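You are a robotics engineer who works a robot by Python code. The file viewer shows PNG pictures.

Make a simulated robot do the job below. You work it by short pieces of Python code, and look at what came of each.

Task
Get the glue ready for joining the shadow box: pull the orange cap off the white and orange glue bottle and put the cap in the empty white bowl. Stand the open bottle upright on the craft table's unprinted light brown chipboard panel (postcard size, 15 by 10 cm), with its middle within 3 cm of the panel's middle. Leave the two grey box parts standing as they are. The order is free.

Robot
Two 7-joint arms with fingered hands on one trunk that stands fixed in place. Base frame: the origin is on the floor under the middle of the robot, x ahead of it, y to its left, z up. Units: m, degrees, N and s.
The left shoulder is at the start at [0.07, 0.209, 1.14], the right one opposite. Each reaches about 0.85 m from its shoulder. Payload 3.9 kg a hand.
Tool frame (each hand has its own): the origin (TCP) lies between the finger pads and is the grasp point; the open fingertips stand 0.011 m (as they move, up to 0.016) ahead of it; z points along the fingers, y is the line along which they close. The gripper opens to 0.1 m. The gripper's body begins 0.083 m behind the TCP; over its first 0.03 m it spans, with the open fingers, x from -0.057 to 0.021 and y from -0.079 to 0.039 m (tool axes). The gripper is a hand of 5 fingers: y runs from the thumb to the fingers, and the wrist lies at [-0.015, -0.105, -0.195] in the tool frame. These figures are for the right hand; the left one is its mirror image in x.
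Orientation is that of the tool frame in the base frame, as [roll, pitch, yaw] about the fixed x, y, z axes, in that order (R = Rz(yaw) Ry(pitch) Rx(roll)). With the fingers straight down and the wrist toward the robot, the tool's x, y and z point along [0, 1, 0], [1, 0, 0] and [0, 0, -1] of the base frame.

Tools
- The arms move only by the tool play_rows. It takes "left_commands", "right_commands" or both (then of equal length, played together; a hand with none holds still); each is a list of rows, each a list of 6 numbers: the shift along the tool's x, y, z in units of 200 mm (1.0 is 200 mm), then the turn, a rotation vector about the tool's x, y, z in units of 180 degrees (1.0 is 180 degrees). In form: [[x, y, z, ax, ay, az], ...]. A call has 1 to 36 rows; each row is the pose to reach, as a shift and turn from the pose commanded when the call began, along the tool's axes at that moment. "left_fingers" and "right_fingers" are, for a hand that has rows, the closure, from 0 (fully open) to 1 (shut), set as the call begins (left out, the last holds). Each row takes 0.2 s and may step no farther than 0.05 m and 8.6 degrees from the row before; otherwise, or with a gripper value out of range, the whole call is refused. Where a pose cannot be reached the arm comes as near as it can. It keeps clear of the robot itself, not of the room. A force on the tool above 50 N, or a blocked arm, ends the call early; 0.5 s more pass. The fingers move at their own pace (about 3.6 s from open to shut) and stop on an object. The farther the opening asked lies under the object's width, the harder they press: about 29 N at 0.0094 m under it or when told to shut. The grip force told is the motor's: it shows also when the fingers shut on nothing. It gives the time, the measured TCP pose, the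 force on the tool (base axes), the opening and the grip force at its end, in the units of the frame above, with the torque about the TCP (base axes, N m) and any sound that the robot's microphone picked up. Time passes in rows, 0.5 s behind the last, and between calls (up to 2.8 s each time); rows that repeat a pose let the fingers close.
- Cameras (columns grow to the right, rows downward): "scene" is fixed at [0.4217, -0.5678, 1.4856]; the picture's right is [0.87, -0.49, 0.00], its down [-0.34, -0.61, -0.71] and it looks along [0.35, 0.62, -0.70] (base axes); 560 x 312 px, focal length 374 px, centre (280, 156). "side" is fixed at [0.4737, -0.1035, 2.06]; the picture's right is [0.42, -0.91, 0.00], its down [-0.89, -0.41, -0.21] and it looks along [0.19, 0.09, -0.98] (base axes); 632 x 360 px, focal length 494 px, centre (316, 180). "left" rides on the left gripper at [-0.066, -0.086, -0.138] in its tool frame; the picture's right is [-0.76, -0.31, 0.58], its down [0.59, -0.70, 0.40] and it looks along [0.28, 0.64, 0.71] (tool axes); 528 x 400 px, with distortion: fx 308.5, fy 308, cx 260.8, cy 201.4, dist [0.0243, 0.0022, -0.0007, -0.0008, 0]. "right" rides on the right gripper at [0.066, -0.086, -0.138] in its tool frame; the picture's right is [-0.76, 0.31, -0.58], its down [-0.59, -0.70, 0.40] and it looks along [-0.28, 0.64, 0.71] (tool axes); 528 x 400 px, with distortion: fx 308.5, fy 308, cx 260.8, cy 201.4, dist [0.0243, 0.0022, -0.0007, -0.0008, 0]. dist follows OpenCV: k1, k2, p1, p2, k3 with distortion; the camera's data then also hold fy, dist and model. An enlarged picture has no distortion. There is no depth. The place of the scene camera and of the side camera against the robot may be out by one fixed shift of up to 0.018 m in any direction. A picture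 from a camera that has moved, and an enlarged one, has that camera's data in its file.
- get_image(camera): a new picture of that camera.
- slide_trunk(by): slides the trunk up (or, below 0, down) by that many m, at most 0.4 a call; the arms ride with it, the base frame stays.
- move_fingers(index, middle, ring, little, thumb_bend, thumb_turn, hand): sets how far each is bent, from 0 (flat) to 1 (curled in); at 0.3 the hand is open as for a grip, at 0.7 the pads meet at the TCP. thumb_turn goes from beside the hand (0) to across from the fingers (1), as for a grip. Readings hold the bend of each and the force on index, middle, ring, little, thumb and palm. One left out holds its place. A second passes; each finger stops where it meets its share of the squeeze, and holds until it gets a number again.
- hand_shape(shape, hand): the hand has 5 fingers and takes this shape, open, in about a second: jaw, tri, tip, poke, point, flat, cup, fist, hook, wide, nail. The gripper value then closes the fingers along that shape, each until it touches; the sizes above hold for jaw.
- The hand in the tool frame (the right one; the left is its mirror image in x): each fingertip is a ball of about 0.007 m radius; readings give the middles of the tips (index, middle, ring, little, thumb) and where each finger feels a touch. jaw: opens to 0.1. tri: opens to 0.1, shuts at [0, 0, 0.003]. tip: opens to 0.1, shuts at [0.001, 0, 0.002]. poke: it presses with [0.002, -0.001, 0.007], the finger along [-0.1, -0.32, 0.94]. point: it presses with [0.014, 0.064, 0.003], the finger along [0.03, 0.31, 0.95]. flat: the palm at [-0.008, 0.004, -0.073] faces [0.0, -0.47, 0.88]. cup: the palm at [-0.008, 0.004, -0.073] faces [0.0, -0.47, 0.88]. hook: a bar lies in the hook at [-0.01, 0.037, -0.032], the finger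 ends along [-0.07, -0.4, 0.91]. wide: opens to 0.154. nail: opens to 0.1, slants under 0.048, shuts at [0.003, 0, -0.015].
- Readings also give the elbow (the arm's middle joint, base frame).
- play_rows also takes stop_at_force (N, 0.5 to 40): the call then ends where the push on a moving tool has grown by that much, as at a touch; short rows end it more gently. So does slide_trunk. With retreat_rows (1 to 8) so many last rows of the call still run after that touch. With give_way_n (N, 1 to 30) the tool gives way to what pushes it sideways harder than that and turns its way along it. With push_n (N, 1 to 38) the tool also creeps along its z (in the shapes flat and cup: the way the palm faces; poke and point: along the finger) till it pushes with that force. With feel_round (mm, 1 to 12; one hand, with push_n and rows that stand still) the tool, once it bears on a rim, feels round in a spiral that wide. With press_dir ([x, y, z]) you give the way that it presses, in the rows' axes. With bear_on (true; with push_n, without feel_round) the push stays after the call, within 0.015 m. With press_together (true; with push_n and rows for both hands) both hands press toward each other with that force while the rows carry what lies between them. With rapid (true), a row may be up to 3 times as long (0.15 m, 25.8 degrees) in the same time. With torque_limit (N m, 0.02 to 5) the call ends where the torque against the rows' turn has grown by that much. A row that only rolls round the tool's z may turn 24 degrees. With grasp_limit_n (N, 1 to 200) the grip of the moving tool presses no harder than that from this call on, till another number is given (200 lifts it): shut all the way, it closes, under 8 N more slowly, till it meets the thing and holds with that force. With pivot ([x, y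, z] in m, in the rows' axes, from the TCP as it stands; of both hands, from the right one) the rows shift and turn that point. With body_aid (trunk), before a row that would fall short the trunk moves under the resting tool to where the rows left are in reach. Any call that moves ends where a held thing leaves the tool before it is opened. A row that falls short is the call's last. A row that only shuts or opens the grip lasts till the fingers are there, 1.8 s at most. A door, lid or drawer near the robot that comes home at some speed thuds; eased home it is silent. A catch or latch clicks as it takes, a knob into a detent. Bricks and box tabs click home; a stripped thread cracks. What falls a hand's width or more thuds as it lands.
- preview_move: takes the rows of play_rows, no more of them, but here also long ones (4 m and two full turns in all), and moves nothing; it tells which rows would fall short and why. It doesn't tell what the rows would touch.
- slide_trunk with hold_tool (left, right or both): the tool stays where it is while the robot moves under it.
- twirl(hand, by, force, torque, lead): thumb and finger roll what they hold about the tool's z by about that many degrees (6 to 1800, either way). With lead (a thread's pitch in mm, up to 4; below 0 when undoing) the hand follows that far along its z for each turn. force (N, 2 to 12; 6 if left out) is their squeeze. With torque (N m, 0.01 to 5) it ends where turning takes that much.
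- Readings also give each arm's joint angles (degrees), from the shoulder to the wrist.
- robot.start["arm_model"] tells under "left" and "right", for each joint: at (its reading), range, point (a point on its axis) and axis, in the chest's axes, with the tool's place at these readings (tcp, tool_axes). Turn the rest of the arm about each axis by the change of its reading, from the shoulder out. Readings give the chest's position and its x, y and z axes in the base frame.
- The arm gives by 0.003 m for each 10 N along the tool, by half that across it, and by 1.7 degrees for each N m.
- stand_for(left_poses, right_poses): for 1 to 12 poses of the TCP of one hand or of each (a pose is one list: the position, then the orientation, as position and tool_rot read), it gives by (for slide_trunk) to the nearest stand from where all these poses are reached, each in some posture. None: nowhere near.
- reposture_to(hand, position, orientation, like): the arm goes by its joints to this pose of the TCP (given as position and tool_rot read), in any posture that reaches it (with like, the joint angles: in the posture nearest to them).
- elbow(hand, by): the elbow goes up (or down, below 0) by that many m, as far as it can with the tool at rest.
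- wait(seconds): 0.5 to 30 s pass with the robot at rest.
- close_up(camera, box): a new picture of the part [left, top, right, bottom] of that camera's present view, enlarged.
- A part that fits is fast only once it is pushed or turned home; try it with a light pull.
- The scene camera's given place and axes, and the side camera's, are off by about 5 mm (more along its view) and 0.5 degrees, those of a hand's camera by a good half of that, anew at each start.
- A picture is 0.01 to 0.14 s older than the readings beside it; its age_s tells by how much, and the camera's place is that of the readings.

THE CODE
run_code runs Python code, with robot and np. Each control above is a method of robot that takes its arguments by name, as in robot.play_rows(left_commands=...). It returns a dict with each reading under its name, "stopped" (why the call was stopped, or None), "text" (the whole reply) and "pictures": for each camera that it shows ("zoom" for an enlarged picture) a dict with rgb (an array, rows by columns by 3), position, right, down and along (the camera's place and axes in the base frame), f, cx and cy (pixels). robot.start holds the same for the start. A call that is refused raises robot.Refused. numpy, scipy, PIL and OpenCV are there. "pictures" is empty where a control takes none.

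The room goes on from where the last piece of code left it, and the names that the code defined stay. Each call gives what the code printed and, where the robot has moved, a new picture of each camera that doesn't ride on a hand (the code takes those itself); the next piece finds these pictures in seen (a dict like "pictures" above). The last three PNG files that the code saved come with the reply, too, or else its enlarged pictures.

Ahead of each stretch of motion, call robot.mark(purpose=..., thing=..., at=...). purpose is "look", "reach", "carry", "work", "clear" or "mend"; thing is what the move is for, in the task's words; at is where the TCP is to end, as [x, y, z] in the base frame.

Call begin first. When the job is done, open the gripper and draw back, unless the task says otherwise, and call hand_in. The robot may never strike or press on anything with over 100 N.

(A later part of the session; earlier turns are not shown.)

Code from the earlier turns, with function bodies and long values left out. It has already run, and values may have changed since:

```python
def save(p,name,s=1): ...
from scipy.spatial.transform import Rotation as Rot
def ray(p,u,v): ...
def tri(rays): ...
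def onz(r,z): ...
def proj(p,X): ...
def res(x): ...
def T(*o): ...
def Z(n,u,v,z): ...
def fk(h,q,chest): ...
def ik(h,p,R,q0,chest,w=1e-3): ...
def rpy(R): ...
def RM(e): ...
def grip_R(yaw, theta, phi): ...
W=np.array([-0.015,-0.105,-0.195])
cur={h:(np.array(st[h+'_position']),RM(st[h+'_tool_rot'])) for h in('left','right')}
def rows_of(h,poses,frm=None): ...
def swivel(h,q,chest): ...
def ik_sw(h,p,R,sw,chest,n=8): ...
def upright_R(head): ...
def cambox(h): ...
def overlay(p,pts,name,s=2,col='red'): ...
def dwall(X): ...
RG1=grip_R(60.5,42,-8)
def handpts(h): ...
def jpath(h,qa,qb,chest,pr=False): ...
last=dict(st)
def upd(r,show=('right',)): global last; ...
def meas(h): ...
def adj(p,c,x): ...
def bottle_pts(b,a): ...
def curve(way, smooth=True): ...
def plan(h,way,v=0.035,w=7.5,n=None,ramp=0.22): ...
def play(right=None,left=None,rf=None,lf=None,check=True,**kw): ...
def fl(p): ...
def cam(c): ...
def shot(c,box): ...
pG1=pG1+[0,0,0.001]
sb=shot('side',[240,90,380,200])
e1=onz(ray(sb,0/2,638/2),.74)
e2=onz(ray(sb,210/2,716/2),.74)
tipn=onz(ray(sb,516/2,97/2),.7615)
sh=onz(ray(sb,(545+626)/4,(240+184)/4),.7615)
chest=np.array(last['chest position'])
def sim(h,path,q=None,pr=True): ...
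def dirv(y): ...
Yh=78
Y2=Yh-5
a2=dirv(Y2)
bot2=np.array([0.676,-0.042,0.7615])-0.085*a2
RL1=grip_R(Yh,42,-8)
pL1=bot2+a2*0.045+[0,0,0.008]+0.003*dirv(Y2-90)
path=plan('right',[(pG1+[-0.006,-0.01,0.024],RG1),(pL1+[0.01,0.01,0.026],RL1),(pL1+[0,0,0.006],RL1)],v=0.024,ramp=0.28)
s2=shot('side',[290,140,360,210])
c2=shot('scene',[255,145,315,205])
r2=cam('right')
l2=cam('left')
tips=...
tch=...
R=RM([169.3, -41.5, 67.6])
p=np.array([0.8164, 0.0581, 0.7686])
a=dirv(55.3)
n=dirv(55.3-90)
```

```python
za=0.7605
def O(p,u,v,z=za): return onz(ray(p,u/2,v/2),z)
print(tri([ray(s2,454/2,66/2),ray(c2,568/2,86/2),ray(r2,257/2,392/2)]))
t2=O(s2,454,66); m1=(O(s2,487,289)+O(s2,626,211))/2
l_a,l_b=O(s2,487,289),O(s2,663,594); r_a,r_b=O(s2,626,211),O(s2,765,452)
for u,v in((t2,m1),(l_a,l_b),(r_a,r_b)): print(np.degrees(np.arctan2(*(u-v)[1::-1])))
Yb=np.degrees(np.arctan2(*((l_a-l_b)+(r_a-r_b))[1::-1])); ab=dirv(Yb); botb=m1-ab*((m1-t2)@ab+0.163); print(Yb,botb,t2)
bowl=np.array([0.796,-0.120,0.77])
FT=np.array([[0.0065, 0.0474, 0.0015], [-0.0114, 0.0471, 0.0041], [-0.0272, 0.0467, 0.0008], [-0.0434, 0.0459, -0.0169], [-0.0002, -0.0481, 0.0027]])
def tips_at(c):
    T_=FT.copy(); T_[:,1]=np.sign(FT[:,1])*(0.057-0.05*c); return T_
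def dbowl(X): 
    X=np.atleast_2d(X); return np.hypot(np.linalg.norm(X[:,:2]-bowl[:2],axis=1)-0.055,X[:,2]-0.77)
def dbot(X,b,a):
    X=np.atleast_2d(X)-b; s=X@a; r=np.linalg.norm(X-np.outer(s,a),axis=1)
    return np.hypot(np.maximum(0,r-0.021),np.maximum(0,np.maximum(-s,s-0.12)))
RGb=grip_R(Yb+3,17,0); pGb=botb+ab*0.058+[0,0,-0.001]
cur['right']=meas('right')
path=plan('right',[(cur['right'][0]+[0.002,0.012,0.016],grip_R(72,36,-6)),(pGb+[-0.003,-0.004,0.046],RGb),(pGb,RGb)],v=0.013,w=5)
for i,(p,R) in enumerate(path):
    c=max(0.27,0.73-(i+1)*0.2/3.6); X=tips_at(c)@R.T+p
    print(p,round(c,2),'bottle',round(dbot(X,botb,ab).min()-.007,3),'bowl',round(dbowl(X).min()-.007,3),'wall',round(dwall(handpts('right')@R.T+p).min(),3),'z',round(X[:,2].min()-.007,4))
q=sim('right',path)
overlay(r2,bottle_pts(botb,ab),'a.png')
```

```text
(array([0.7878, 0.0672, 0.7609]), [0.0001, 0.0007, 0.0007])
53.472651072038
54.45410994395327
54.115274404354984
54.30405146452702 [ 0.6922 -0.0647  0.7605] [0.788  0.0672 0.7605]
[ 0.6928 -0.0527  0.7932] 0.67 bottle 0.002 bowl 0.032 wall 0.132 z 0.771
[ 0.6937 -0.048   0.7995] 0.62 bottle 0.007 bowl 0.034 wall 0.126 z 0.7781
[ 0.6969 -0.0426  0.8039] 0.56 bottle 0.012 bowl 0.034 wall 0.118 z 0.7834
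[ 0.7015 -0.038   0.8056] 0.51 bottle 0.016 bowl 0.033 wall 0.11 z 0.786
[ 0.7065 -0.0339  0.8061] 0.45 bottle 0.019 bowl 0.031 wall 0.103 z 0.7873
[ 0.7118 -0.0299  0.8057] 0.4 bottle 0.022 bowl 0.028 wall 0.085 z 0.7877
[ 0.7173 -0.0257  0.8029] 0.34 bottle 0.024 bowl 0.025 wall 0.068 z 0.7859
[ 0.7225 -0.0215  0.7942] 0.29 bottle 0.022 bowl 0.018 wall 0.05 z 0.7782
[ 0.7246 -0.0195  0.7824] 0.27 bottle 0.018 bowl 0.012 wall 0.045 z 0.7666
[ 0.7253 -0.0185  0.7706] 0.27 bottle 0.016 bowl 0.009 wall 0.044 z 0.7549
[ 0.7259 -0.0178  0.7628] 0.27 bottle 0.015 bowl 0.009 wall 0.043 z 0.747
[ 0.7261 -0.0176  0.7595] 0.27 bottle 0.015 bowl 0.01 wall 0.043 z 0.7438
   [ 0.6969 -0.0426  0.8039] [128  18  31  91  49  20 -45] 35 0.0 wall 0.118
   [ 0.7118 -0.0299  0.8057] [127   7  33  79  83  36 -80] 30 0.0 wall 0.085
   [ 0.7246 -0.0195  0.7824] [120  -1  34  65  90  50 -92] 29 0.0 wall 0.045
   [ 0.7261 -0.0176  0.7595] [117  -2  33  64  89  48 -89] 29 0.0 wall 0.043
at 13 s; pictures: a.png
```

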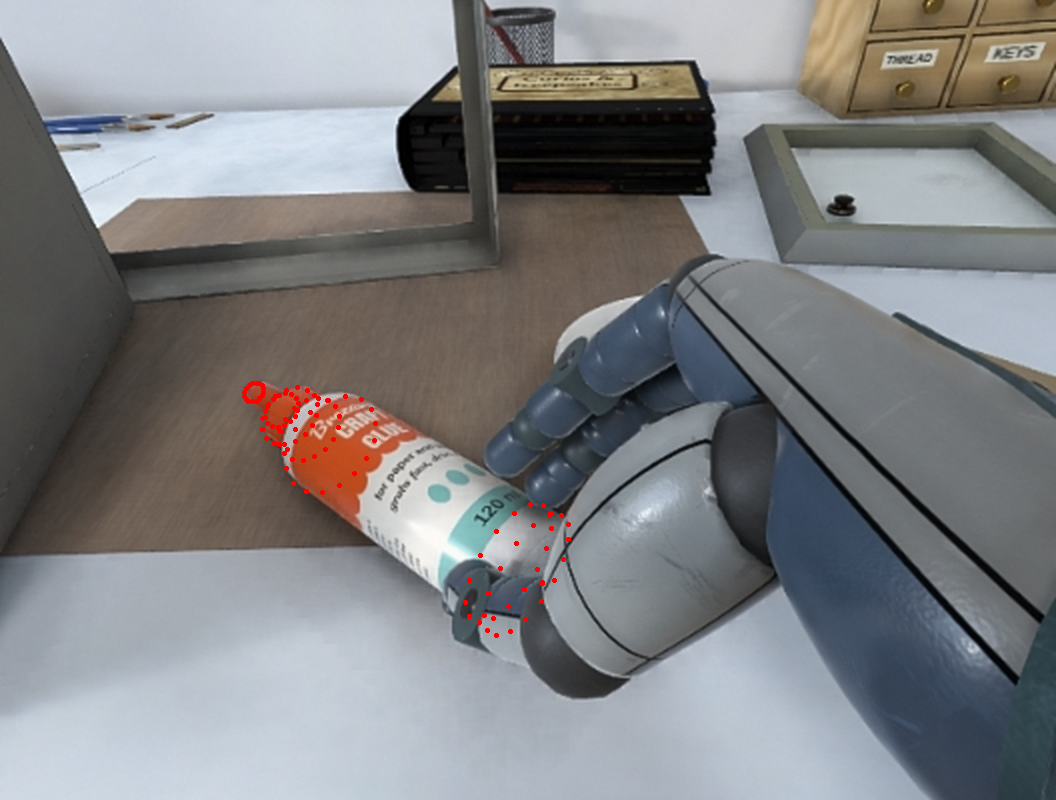

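```python
pGb=botb+ab*0.063+[0,0,-0.001]
robot.mark(purpose='mend',thing='glue bottle',at=fl(pGb))
path=plan('right',[(cur['right'][0]+[0.002,0.012,0.012],grip_R(72,36,-6)),(pGb+[-0.003,-0.004,0.040],RGb),(pGb,RGb)],v=0.014,w=5.5)
r=play(right=path,rf=0.33)
if r['stopped'] is None and max(last['right_finger forces'])<1:
    r=play(right=[cur['right']],rf=0.76,grasp_limit_n=18,check=False)
p,R=meas('right')
overlay(cam('right'),np.vstack([bottle_pts(botb,ab),np.array(last['right_fingertips'])@R.T+p]),'a.png')
save(shot('side',[240,130,400,240]),'b.png',2)
save(shot('scene',[220,120,340,220]),'c.png',2)
```

```text
t 16.2 stopped None chest [0.0005, -0.0002, 0.9693]
   right position [0.7299, -0.0139, 0.7611]
   right tool_rot [179.9, -16.8, 57.4]
   right wrist_force [0.0, -0.1, 0.2]
   right torque [0.0, 0.02, -0.01]
   right grip_width 0.0647
   right finger_force 0.1
   right finger forces [0.0, 0.0, 0.0, 0.0, 0.0, 0.1]
   right bend [0.44, 0.44, 0.43, 0.43, 0.44, 0.99]
   right fingertips [[0.006, 0.0396, 0.0043], [-0.0108, 0.0405, 0.0042], [-0.0281, 0.0409, -0.0002], [-0.0432, 0.0407, -0.015], [0.0, -0.042, 0.0023]]
   right joint angles [119.1, -6.6, 26.0, 62.2, 101.0, 43.6, -91.7]
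   right elbow [0.3317, -0.1623, 1.0865]
  * right joints allow a turn about the tool's z of [30.0, -40.0]
t 17.7 stopped None chest [0.0005, -0.0003, 0.9693]
   right position [0.7299, -0.014, 0.761]
   right tool_rot [179.9, -16.8, 57.4]
   right wrist_force [-0.4, 0.3, 0.5]
   right torque [0.01, -0.02, 0.01]
   right grip_width 0.0292
   right finger_force 18.2
   right finger forces [10.8, 4.6, 1.5, 1.5, 18.1, 0.0]
   right bend [0.58, 0.61, 0.62, 0.64, 0.55, 1.0]
   right fingertips [[0.0074, 0.0212, 0.0039], [-0.0105, 0.0187, 0.0036], [-0.0273, 0.0167, 0.0002], [-0.0433, 0.016, -0.0109], [0.0019, -0.0299, 0.0033]]
   right joint angles [119.1, -6.6, 26.0, 62.2, 101.0, 43.5, -91.6]
   right elbow [0.3317, -0.1623, 1.0865]
  * left_mean force [-0.19, -0.1, 0.11]
  * right_mean force [-0.04, -0.01, 0.04]
  * right_touch [[0.0072, 0.0154, 0.0047], [-0.0102, 0.0136, 0.0028], [-0.0265, 0.012, -0.0009], [-0.0429, 0.0105, -0.0106], [0.0005, -0.0246, 0.0029]]
  * right joints allow a turn about the tool's z of [30.0, -40.0]
at 18 s; pictures: scene, side, a.png, b.png, c.png
```

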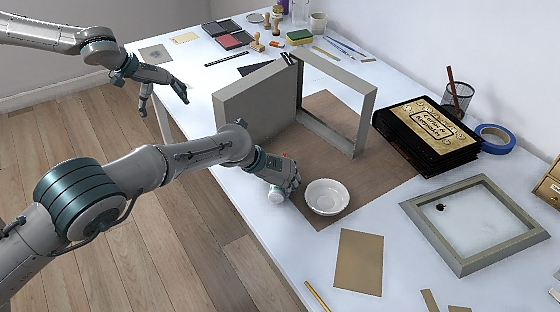

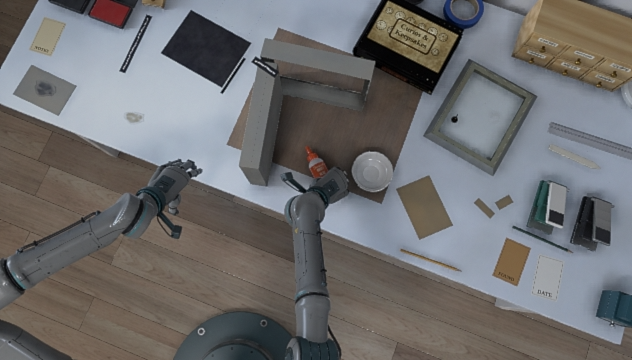

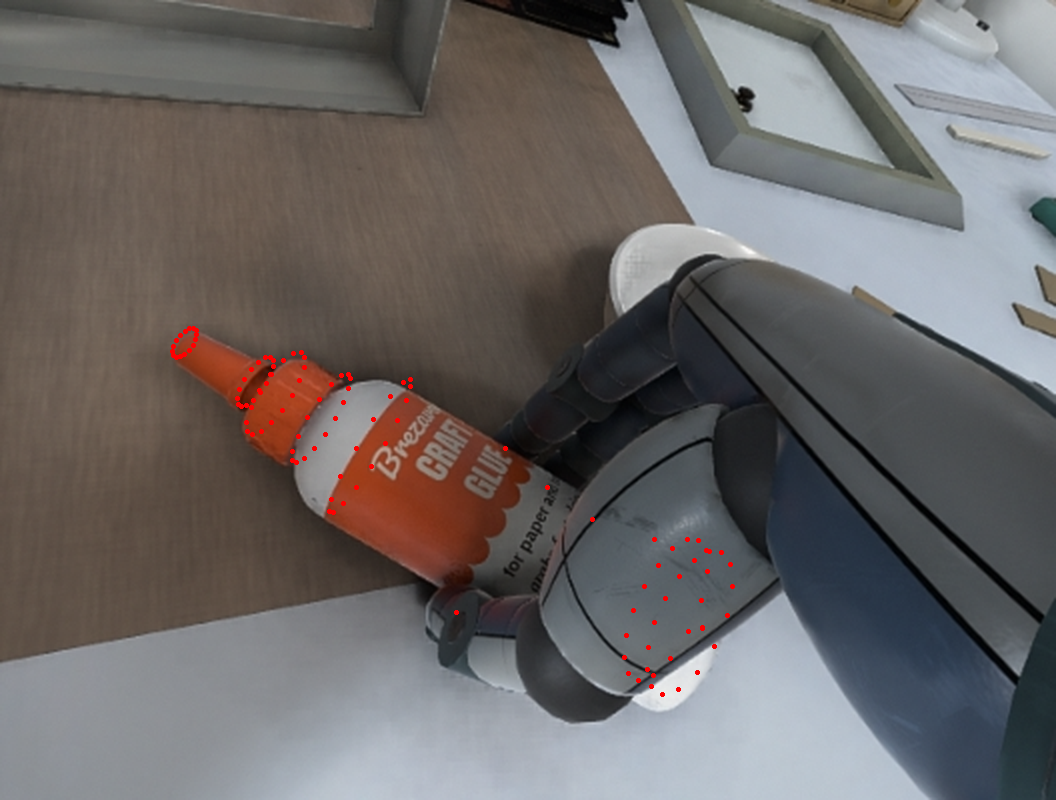

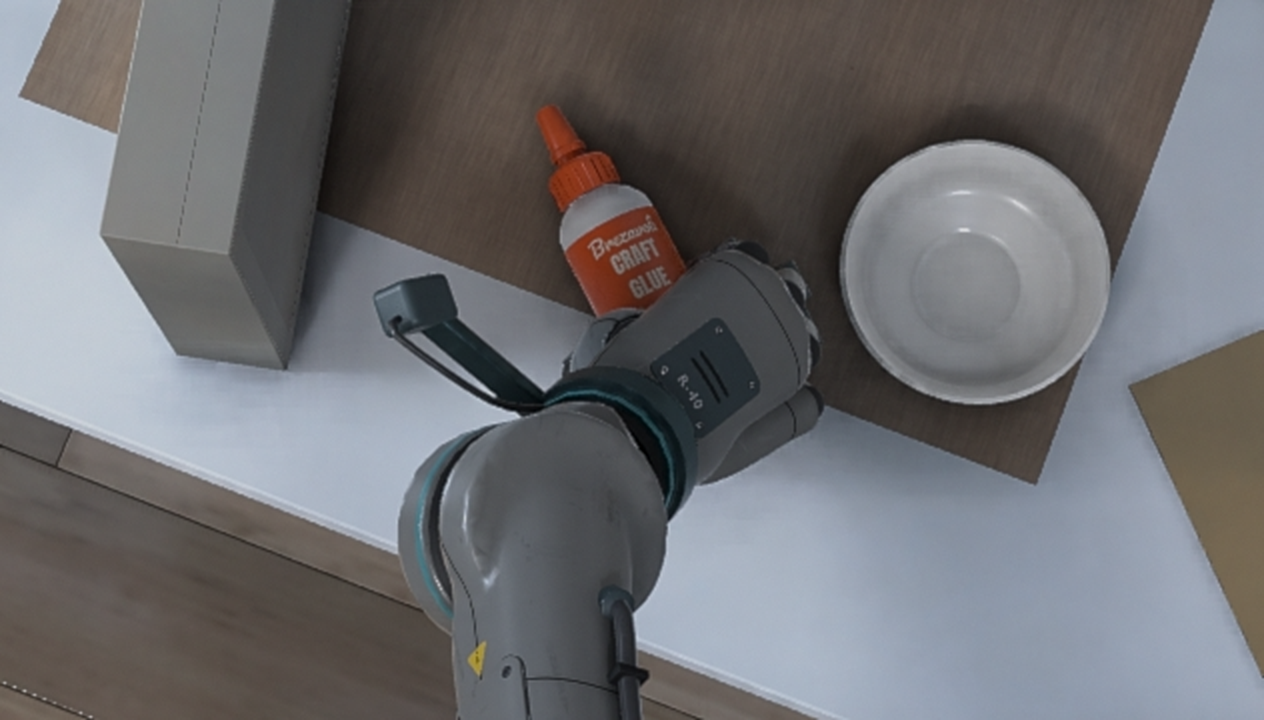

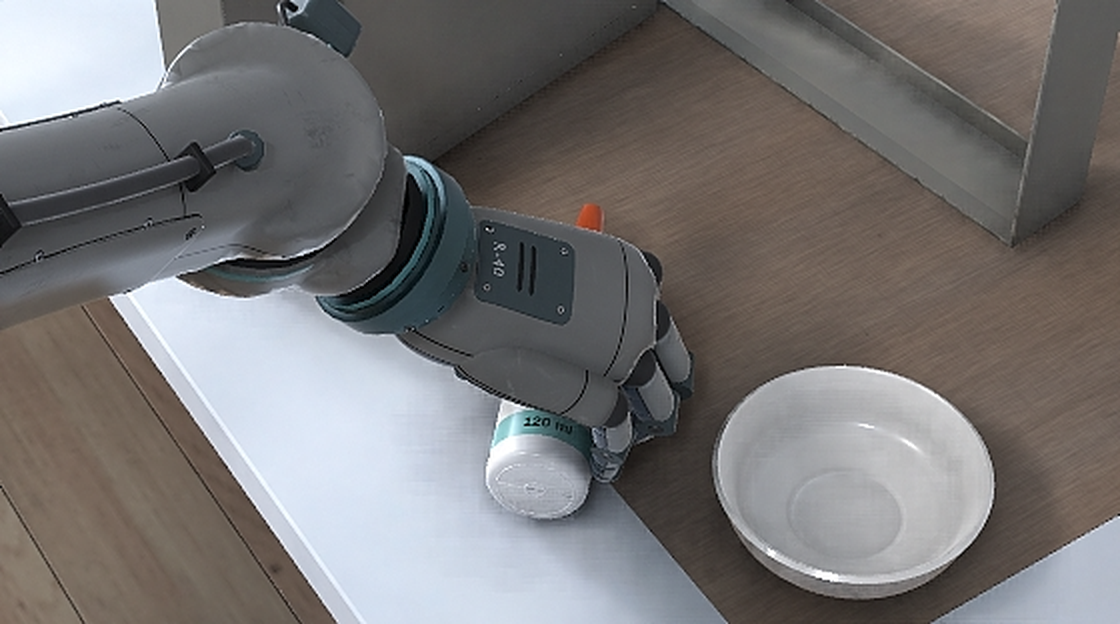

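```python
sb=shot('side',[240,130,400,240])
t3=O(sb,545,109); m3=(O(sb,566,252)+O(sb,653,208))/2
Yc=np.degrees(np.arctan2(*(t3-m3)[1::-1])); print(t3,m3,Yc)
Yc=51.3; ac=dirv(Yc); botc=m3-ac*0.1055
def Rz(a): return Rot.from_euler('z',a,degrees=True).as_matrix()
Y2=72; a2=dirv(Y2); bot2=np.array([0.674,-0.043,0.7605])-0.088*a2
M=Rz(Y2-Yc); p0,R0=cur['right']; pL=bot2+M@(p0-botc); RL=M@R0; print(pL,bot2)
robot.mark(purpose='carry',thing='glue bottle',at=fl(pL))
path=plan('right',[(p0+[-0.003,-0.003,0.009],R0),(pL+[0.003,0.003,0.009],RL),(pL+[0,0,-0.0005],RL)],v=0.014,w=4,ramp=0.3)
r=play(right=path)
p,R=meas('right')
overlay(cam('right'),np.vstack([bottle_pts(bot2,a2),np.array(last['right_fingertips'])@R.T+p]),'a.png')
overlay(shot('side',[260,150,400,250]),bottle_pts(bot2,a2),'b.png')
overlay(shot('scene',[210,140,330,240]),bottle_pts(bot2,a2),'c.png')
```

```text
[0.7862 0.0694 0.7605] [0.7508 0.0232 0.7605] 52.450983653922805
[ 0.672  -0.0684  0.7595] [ 0.6468 -0.1267  0.7605]
t 20.0 stopped None chest [0.0003, -0.0002, 0.9696]
   right position [0.6726, -0.0701, 0.7603]
   right tool_rot [179.6, -17.3, 77.9]
   right wrist_force [1.2, -0.4, 2.2]
   right torque [0.16, -0.01, -0.04]
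   right grip_width 0.0292
   right finger_force 17.6
   right finger forces [10.6, 3.7, 2.4, 0.7, 15.9, 0.0]
   right bend [0.58, 0.61, 0.63, 0.63, 0.55, 1.0]
   right fingertips [[0.006, 0.0206, 0.0042], [-0.0105, 0.0187, 0.0036], [-0.027, 0.0165, 0.0], [-0.0433, 0.016, -0.0109], [0.0016, -0.0294, 0.0029]]
   right joint angles [130.4, 9.6, 23.7, 87.9, 94.8, 21.0, -94.9]
   right elbow [0.3061, -0.2444, 1.1349]
  * right_touch [[0.0058, 0.0163, 0.0041], [-0.01, 0.0138, 0.0032], [-0.0261, 0.0109, -0.0005], [-0.0433, 0.0109, -0.0128], [-0.0001, -0.0251, 0.0017]]
  * right joints allow a turn about the tool's z of [90.0, -20.0]
at 20 s; pictures: scene, side, a.png, b.png, c.png
```

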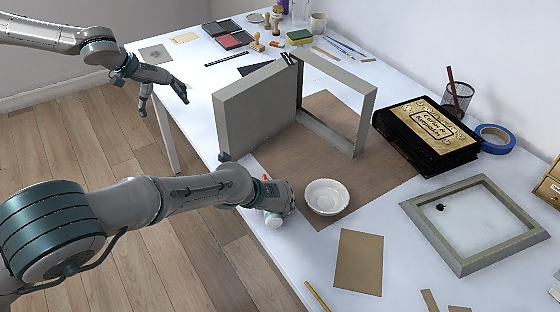

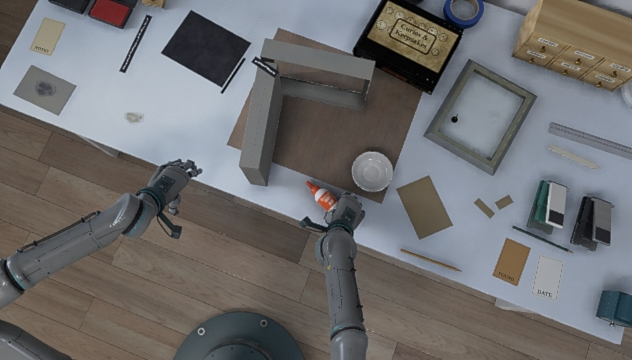

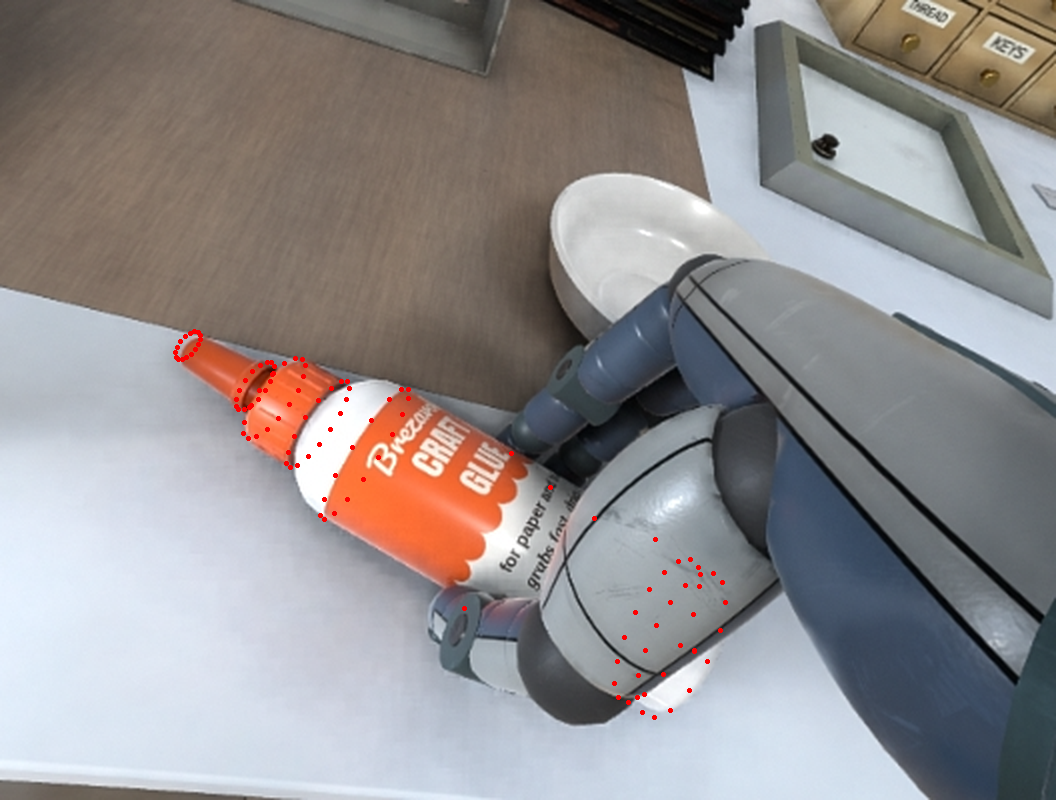

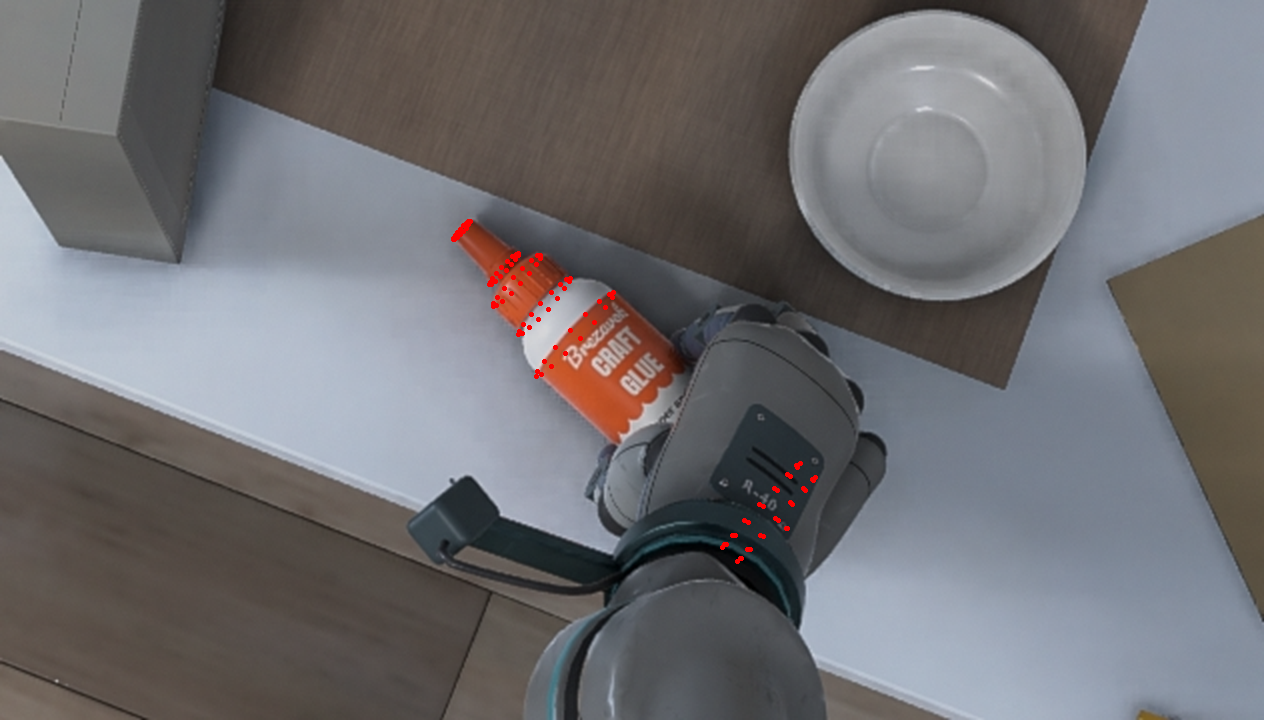

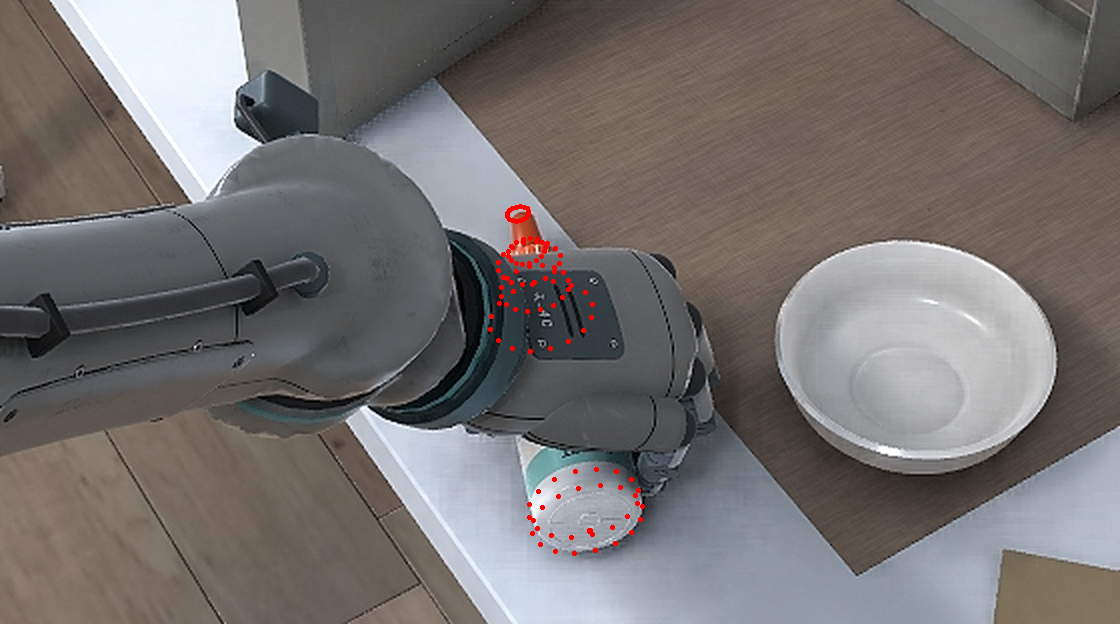

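```python
RG2=grip_R(Y2+4.5,1.5,0); pG2=bot2+a2*0.087+0.003*dirv(Y2-90); pG2[2]=0.7550
robot.mark(purpose='reach',thing='glue bottle',at=fl(pG2))
path=[cur['right']]*4+plan('right',[(pG2,RG2)],v=0.008,w=4,ramp=0.3)
r=play(right=path,rf=0.36)
p,R=meas('right')
overlay(cam('right'),np.vstack([bottle_pts(bot2,a2),np.array(last['right_fingertips'])@R.T+p]),'a.png')
overlay(shot('side',[240,130,400,240]),bottle_pts(bot2,a2),'b.png')
overlay(shot('scene',[210,140,330,240]),bottle_pts(bot2,a2),'c.png')
```

```text
t 23.1 stopped None chest [0.0006, -0.0003, 0.9695]
   right position [0.6766, -0.0463, 0.7566]
   right tool_rot [-179.8, -1.4, 76.6]
   right wrist_force [0.4, 0.2, 0.0]
   right torque [0.02, 0.0, 0.01]
   right grip_width 0.0638
   right finger_force 0.1
   right finger forces [0.0, 0.0, 0.0, 0.0, 0.0, 0.1]
   right bend [0.44, 0.45, 0.44, 0.44, 0.44, 1.0]
   right fingertips [[0.0066, 0.039, 0.0041], [-0.0109, 0.0385, 0.0036], [-0.0289, 0.0395, 0.0011], [-0.0422, 0.0409, -0.015], [-0.0002, -0.04, 0.003]]
   right joint angles [126.7, -1.5, 26.5, 76.8, 99.1, 41.7, -111.4]
   right elbow [0.3146, -0.1867, 1.1205]
  * right joints allow a turn about the tool's z of [60.0, -40.0]
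at 23 s; pictures: scene, side, a.png, b.png, c.png
```

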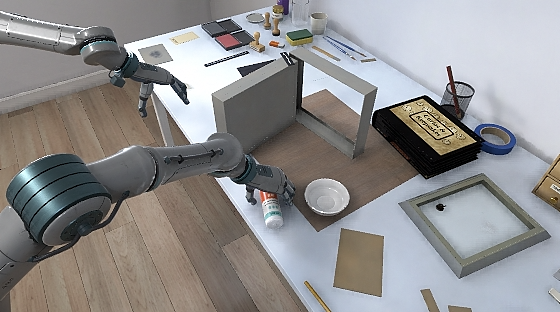

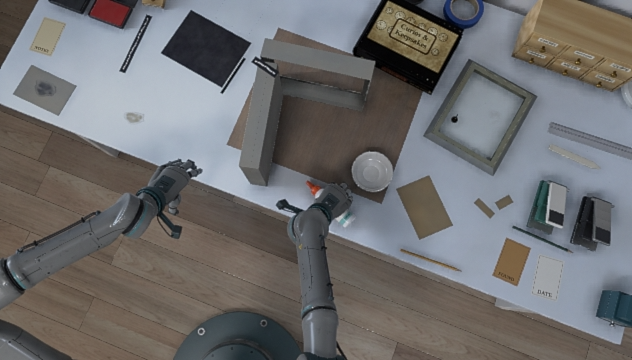

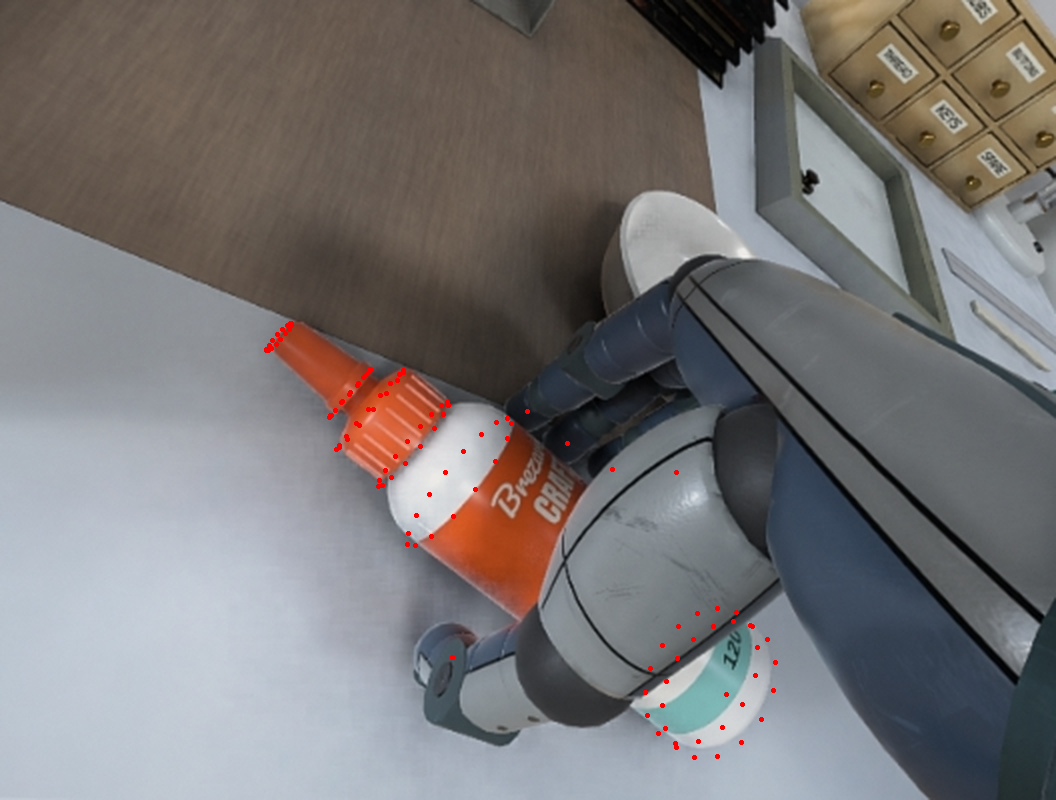

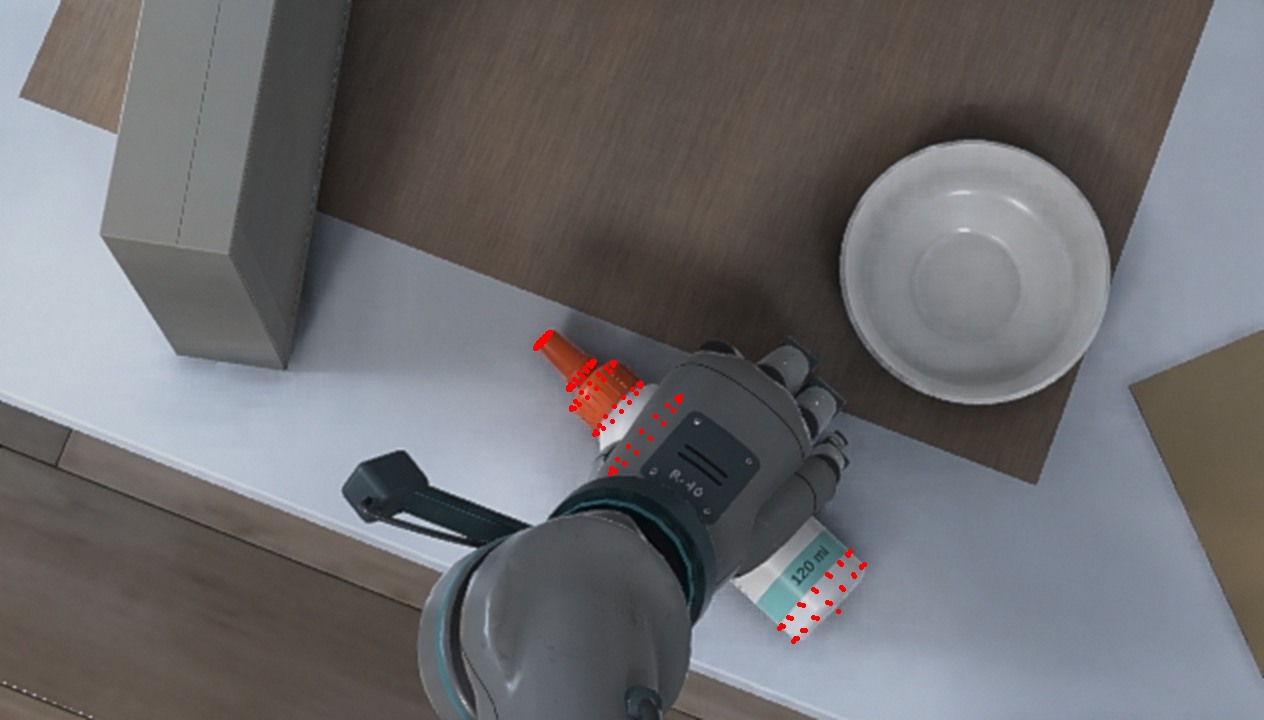

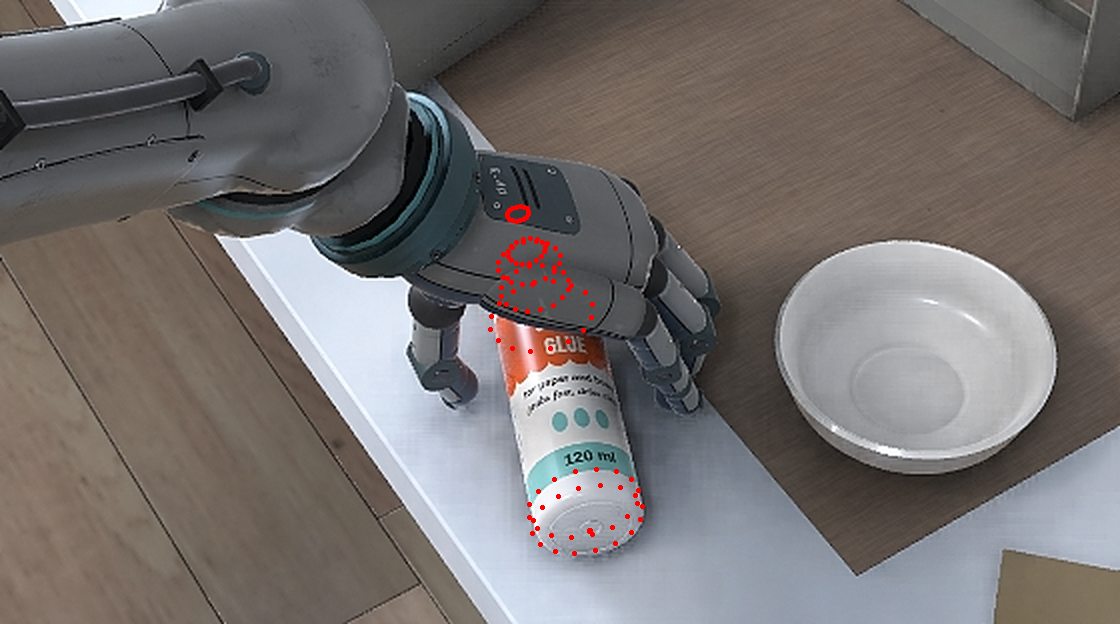

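```python
r=play(right=[cur['right']],rf=0.8,grasp_limit_n=24,check=False)
p,R=meas('right')
overlay(cam('right'),np.vstack([bottle_pts(bot2,a2),np.array(last['right_fingertips'])@R.T+p]),'a.png')
overlay(shot('side',[290,170,370,235]),bottle_pts(bot2,a2),'b.png')
overlay(shot('scene',[230,165,310,235]),bottle_pts(bot2,a2),'c.png')
```

```text
t 24.6 stopped None chest [0.0006, -0.0002, 0.9695]
   right position [0.6767, -0.0462, 0.7564]
   right tool_rot [-180.0, -1.5, 76.6]
   right wrist_force [-0.3, -0.6, -0.5]
   right torque [0.01, -0.03, 0.01]
   right grip_width 0.0251
   right finger_force 21.0
   right finger forces [14.1, 6.6, 1.9, 0.8, 22.6, 0.1]
   right bend [0.57, 0.61, 0.62, 0.65, 0.55, 1.0]
   right fingertips [[0.0055, 0.0198, 0.0042], [-0.0118, 0.0186, 0.0042], [-0.0271, 0.018, -0.0005], [-0.0428, 0.0147, -0.01], [0.0016, -0.0287, 0.0032]]
   right joint angles [126.8, -1.6, 26.4, 76.9, 99.0, 41.5, -111.1]
   right elbow [0.3146, -0.1867, 1.1205]
  * left_mean force [-0.02, -0.1, -0.1]
  * right_mean force [0.16, 0.09, -0.01]
  * right_touch [[0.0056, 0.0176, -0.0016], [-0.0113, 0.0148, 0.003], [-0.026, 0.0138, -0.0012], [-0.0426, 0.0102, -0.0101], [0.0007, -0.0237, 0.0009]]
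  * right joints allow a turn about the tool's z of [60.0, -40.0]
at 25 s; pictures: scene, side, a.png, b.png, c.png
```

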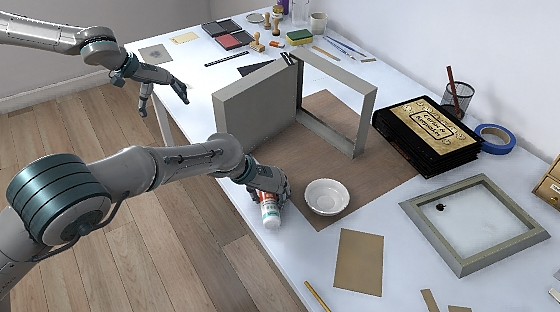

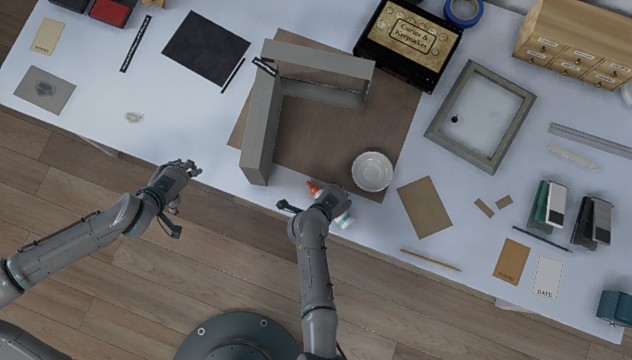

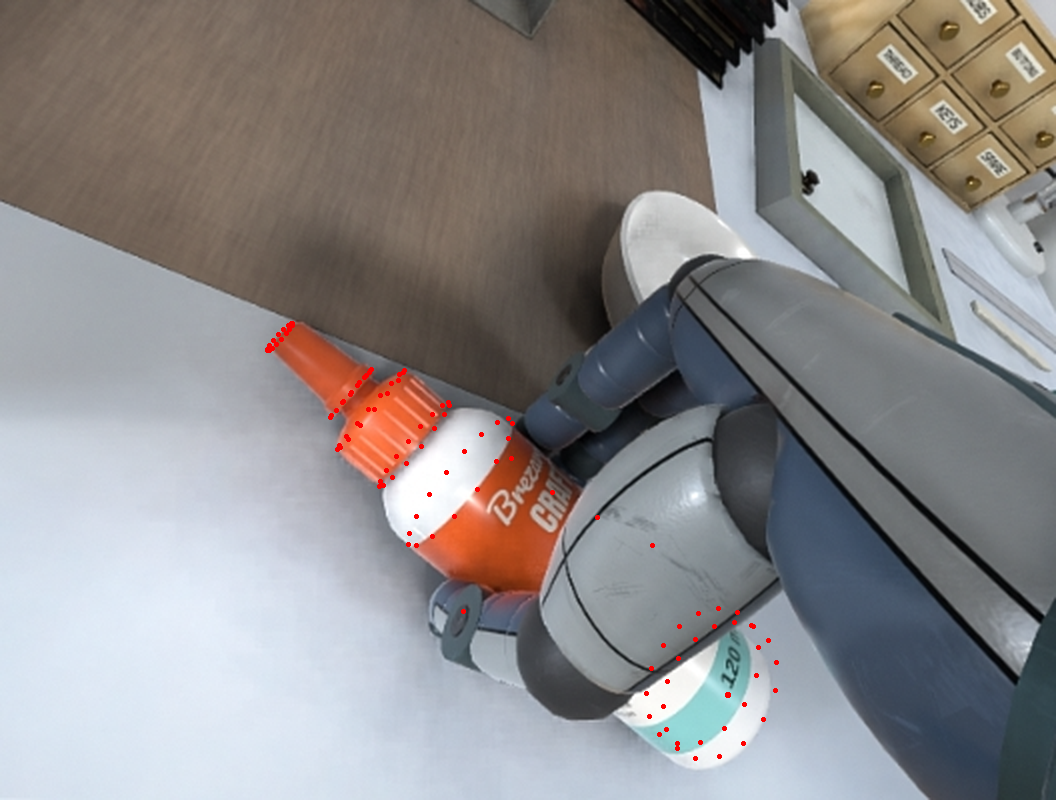

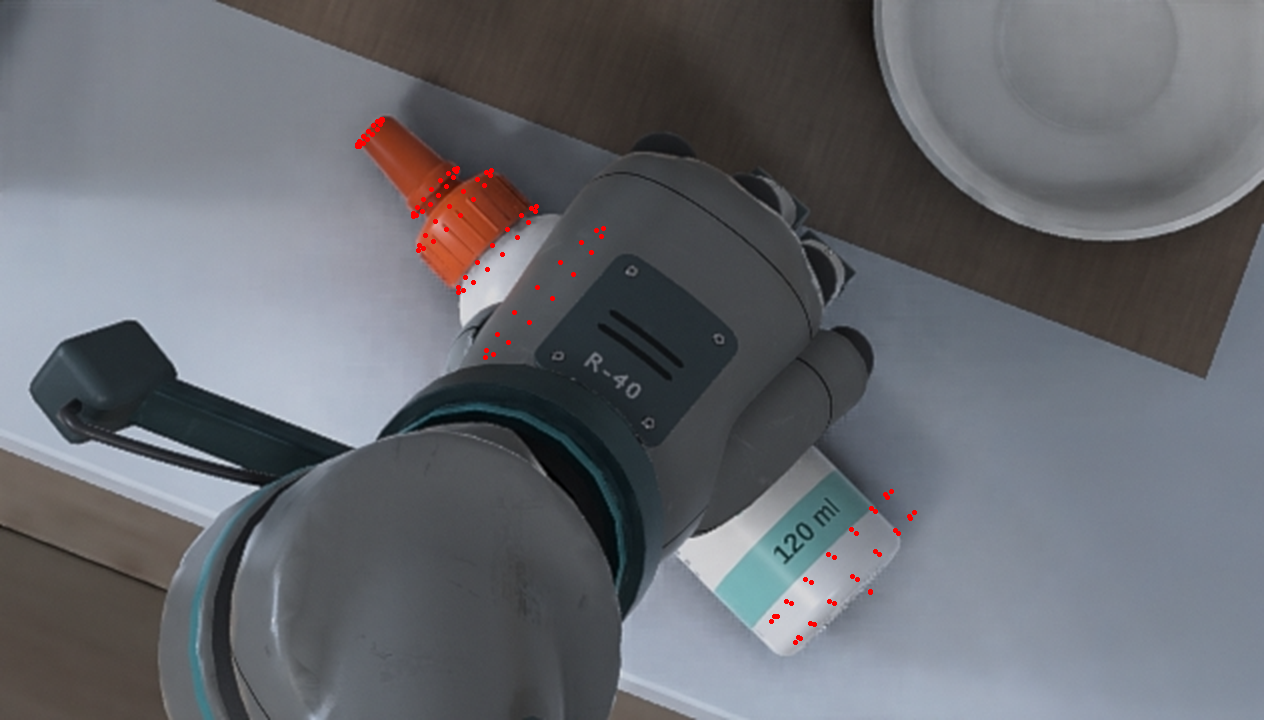

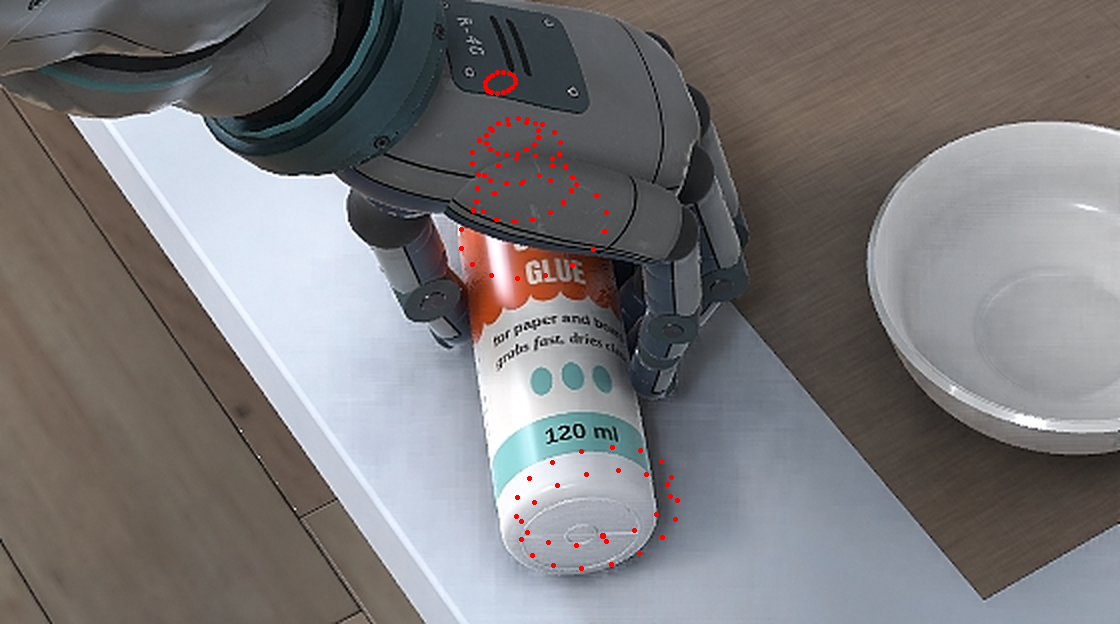

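```python
s3=shot('side',[290,170,370,235])
t4=O(s3,374,131,.76); b4=(O(s3,754,628,.76)+O(s3,876,512,.76))/2
a4=(t4-b4)/np.linalg.norm(t4-b4); bot4=t4-a4*0.1625; print(np.degrees(np.arctan2(a4[1],a4[0])),bot4)
p,R=meas('right'); bT=R.T@(bot4-p); aT=R.T@a4; print('in tool',bT,aT)
def hold_pose(base,head):
    # right tool pose that has the bottle upright with its base at 'base'
    z=np.array([0,0,1.]); z=z-aT*(aT@z); z/=np.linalg.norm(z)
    B=np.c_[aT,np.cross(z,aT),z]; R=upright_R(head)@B.T
    return np.array(base)-R@bT,R
def slerp(Ra,Rb,t): return Rot.from_rotvec(Rot.from_matrix(Rb@Ra.T).as_rotvec()*t).as_matrix()@Ra
baseU=np.array([0.672,-0.075,0.756]); pU,RU=hold_pose(baseU,50)
p0,R0=cur['right']; b0=p0+R0@bT
way=[]
for t in(0.06,0.2,0.4,0.6,0.8):
    Rt=slerp(R0,RU,t); at=Rt@aT; b=b0+(baseU-b0)*t; b[2]=0.74+0.021*np.sqrt(1-at[2]**2)+min(0.016,0.12*t)
    way.append((b-Rt@bT,Rt))
way.append((pU,RU))
pathR=plan('right',way,v=0.025,w=6.5,ramp=0.25); print(len(pathR))
qU=sim('right',pathR)
def left_R(yaw,pitch=0,roll=0): return RM([180,0,yaw])@Rot.from_euler('x',-pitch,degrees=True).as_matrix()@Rot.from_rotvec(np.radians(roll)*np.array([-0.068,0.473,0.878])).as_matrix()
RC=left_R(65); capU=baseU+[0,0,0.155]; hov=capU+[0,0,0.05]
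pathL=plan('left',[(np.array([0.525,0.24,0.99]),left_R(85)),(np.array([0.56,0.07,1.02]),left_R(72)),(hov+[0,0,0.03],RC),(hov,RC)],v=0.032); print(len(pathL))
qL=sim('left',pathL)
RB=left_R(65,28); pB=np.array([0.788,-0.116,0.765])
print(robot.preview_move(right_commands=rows_of('right',pathR))['text'])
print(robot.preview_move(left_commands=rows_of('left',pathL+[(capU,RC),(hov,RC),(pB+[0,0,0.06],RB),(pB,RB)]))['text'])
print(np.linalg.norm(pB+RB@(W*[-1,1,1])-[0.07,0.209,0.9695]))
```

```text
69.70403387589762 [ 0.6417 -0.1246  0.76  ]
in tool [-0.0843 -0.0159 -0.0058] [0.9924 0.1201 0.026 ]
19
   [ 0.6804 -0.0423  0.7758] [ 130    1   26   81   97   35 -102] 20 0.0 wall 0.079
   [ 0.6866 -0.0407  0.8062] [135   6  25  90  74  22 -63] 21 0.0 wall 0.113
   [ 0.6893 -0.0447  0.8257] [126  27  39  98  27  33 -34] 46 0.0 wall 0.115
   [ 0.6878 -0.0541  0.8382] [112  41  52 103  -6  42 -15] 63 0.0 wall 0.122
   [ 0.683  -0.0667  0.8426] [ 98  46  61 104 -35  52   5] 72 0.0 wall 0.134
   [ 0.679  -0.075   0.8418] [ 91  46  63 103 -51  61  15] 74 0.0 wall 0.143
   [ 0.6786 -0.0759  0.8417] [ 90  46  63 103 -52  62  16] 74 0.0 wall 0.144
20
   [0.532  0.2589 0.9164] [ 167   57   25  114   82   64 -157] 64 0.0 wall 0.074
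   [0.5316 0.2153 0.9846] [ 166   50   34  108   92   70 -165] 61 0.0 wall 0.043
   [0.5477 0.133  1.0084] [ 158   39   44  101   99   68 -166] 53 0.0 wall 0.042
   [0.5804 0.0519 1.0121] [ 148   27   51   88  104   66 -168] 48 0.0 wall 0.059
   [ 0.6295 -0.0199  1.0018] [ 130   17   68   71   90   73 -170] 59 0.0016 wall 0.09
   [ 0.6716 -0.0745  0.9787] [ 123    6   69   58   90   68 -170] 58 0.0068 wall 0.115
   [ 0.672 -0.075  0.961] [ 122    6   68   58   90   67 -170] 58 0.0052 wall 0.115
every row is in reach
right fingertips at the last pose, as now bent (base frame): [[0.696, -0.087, 0.851], [0.696, -0.087, 0.835], [0.695, -0.091, 0.819], [0.688, -0.098, 0.802], [0.659, -0.057, 0.841]]
left hand would fall short: row 16, 17, 18, 19, 20, 21, 22, 23, 24 (row 16: joint 7 at its end (1 is at the shoulder); short by 0.026 m and 1.0 degrees; the last pose is in reach with the trunk moved by -0.15 m; with body_aid the robot looks for a place from which the rows are in reach)
left fingertips at the last pose, as now bent (base frame): [[0.83, -0.142, 0.792], [0.84, -0.128, 0.789], [0.847, -0.113, 0.793], [0.841, -0.093, 0.81], [0.743, -0.095, 0.736]]
0.6097829903067189
at 25 s; pictures: scene, side, 113_zoom.png
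```

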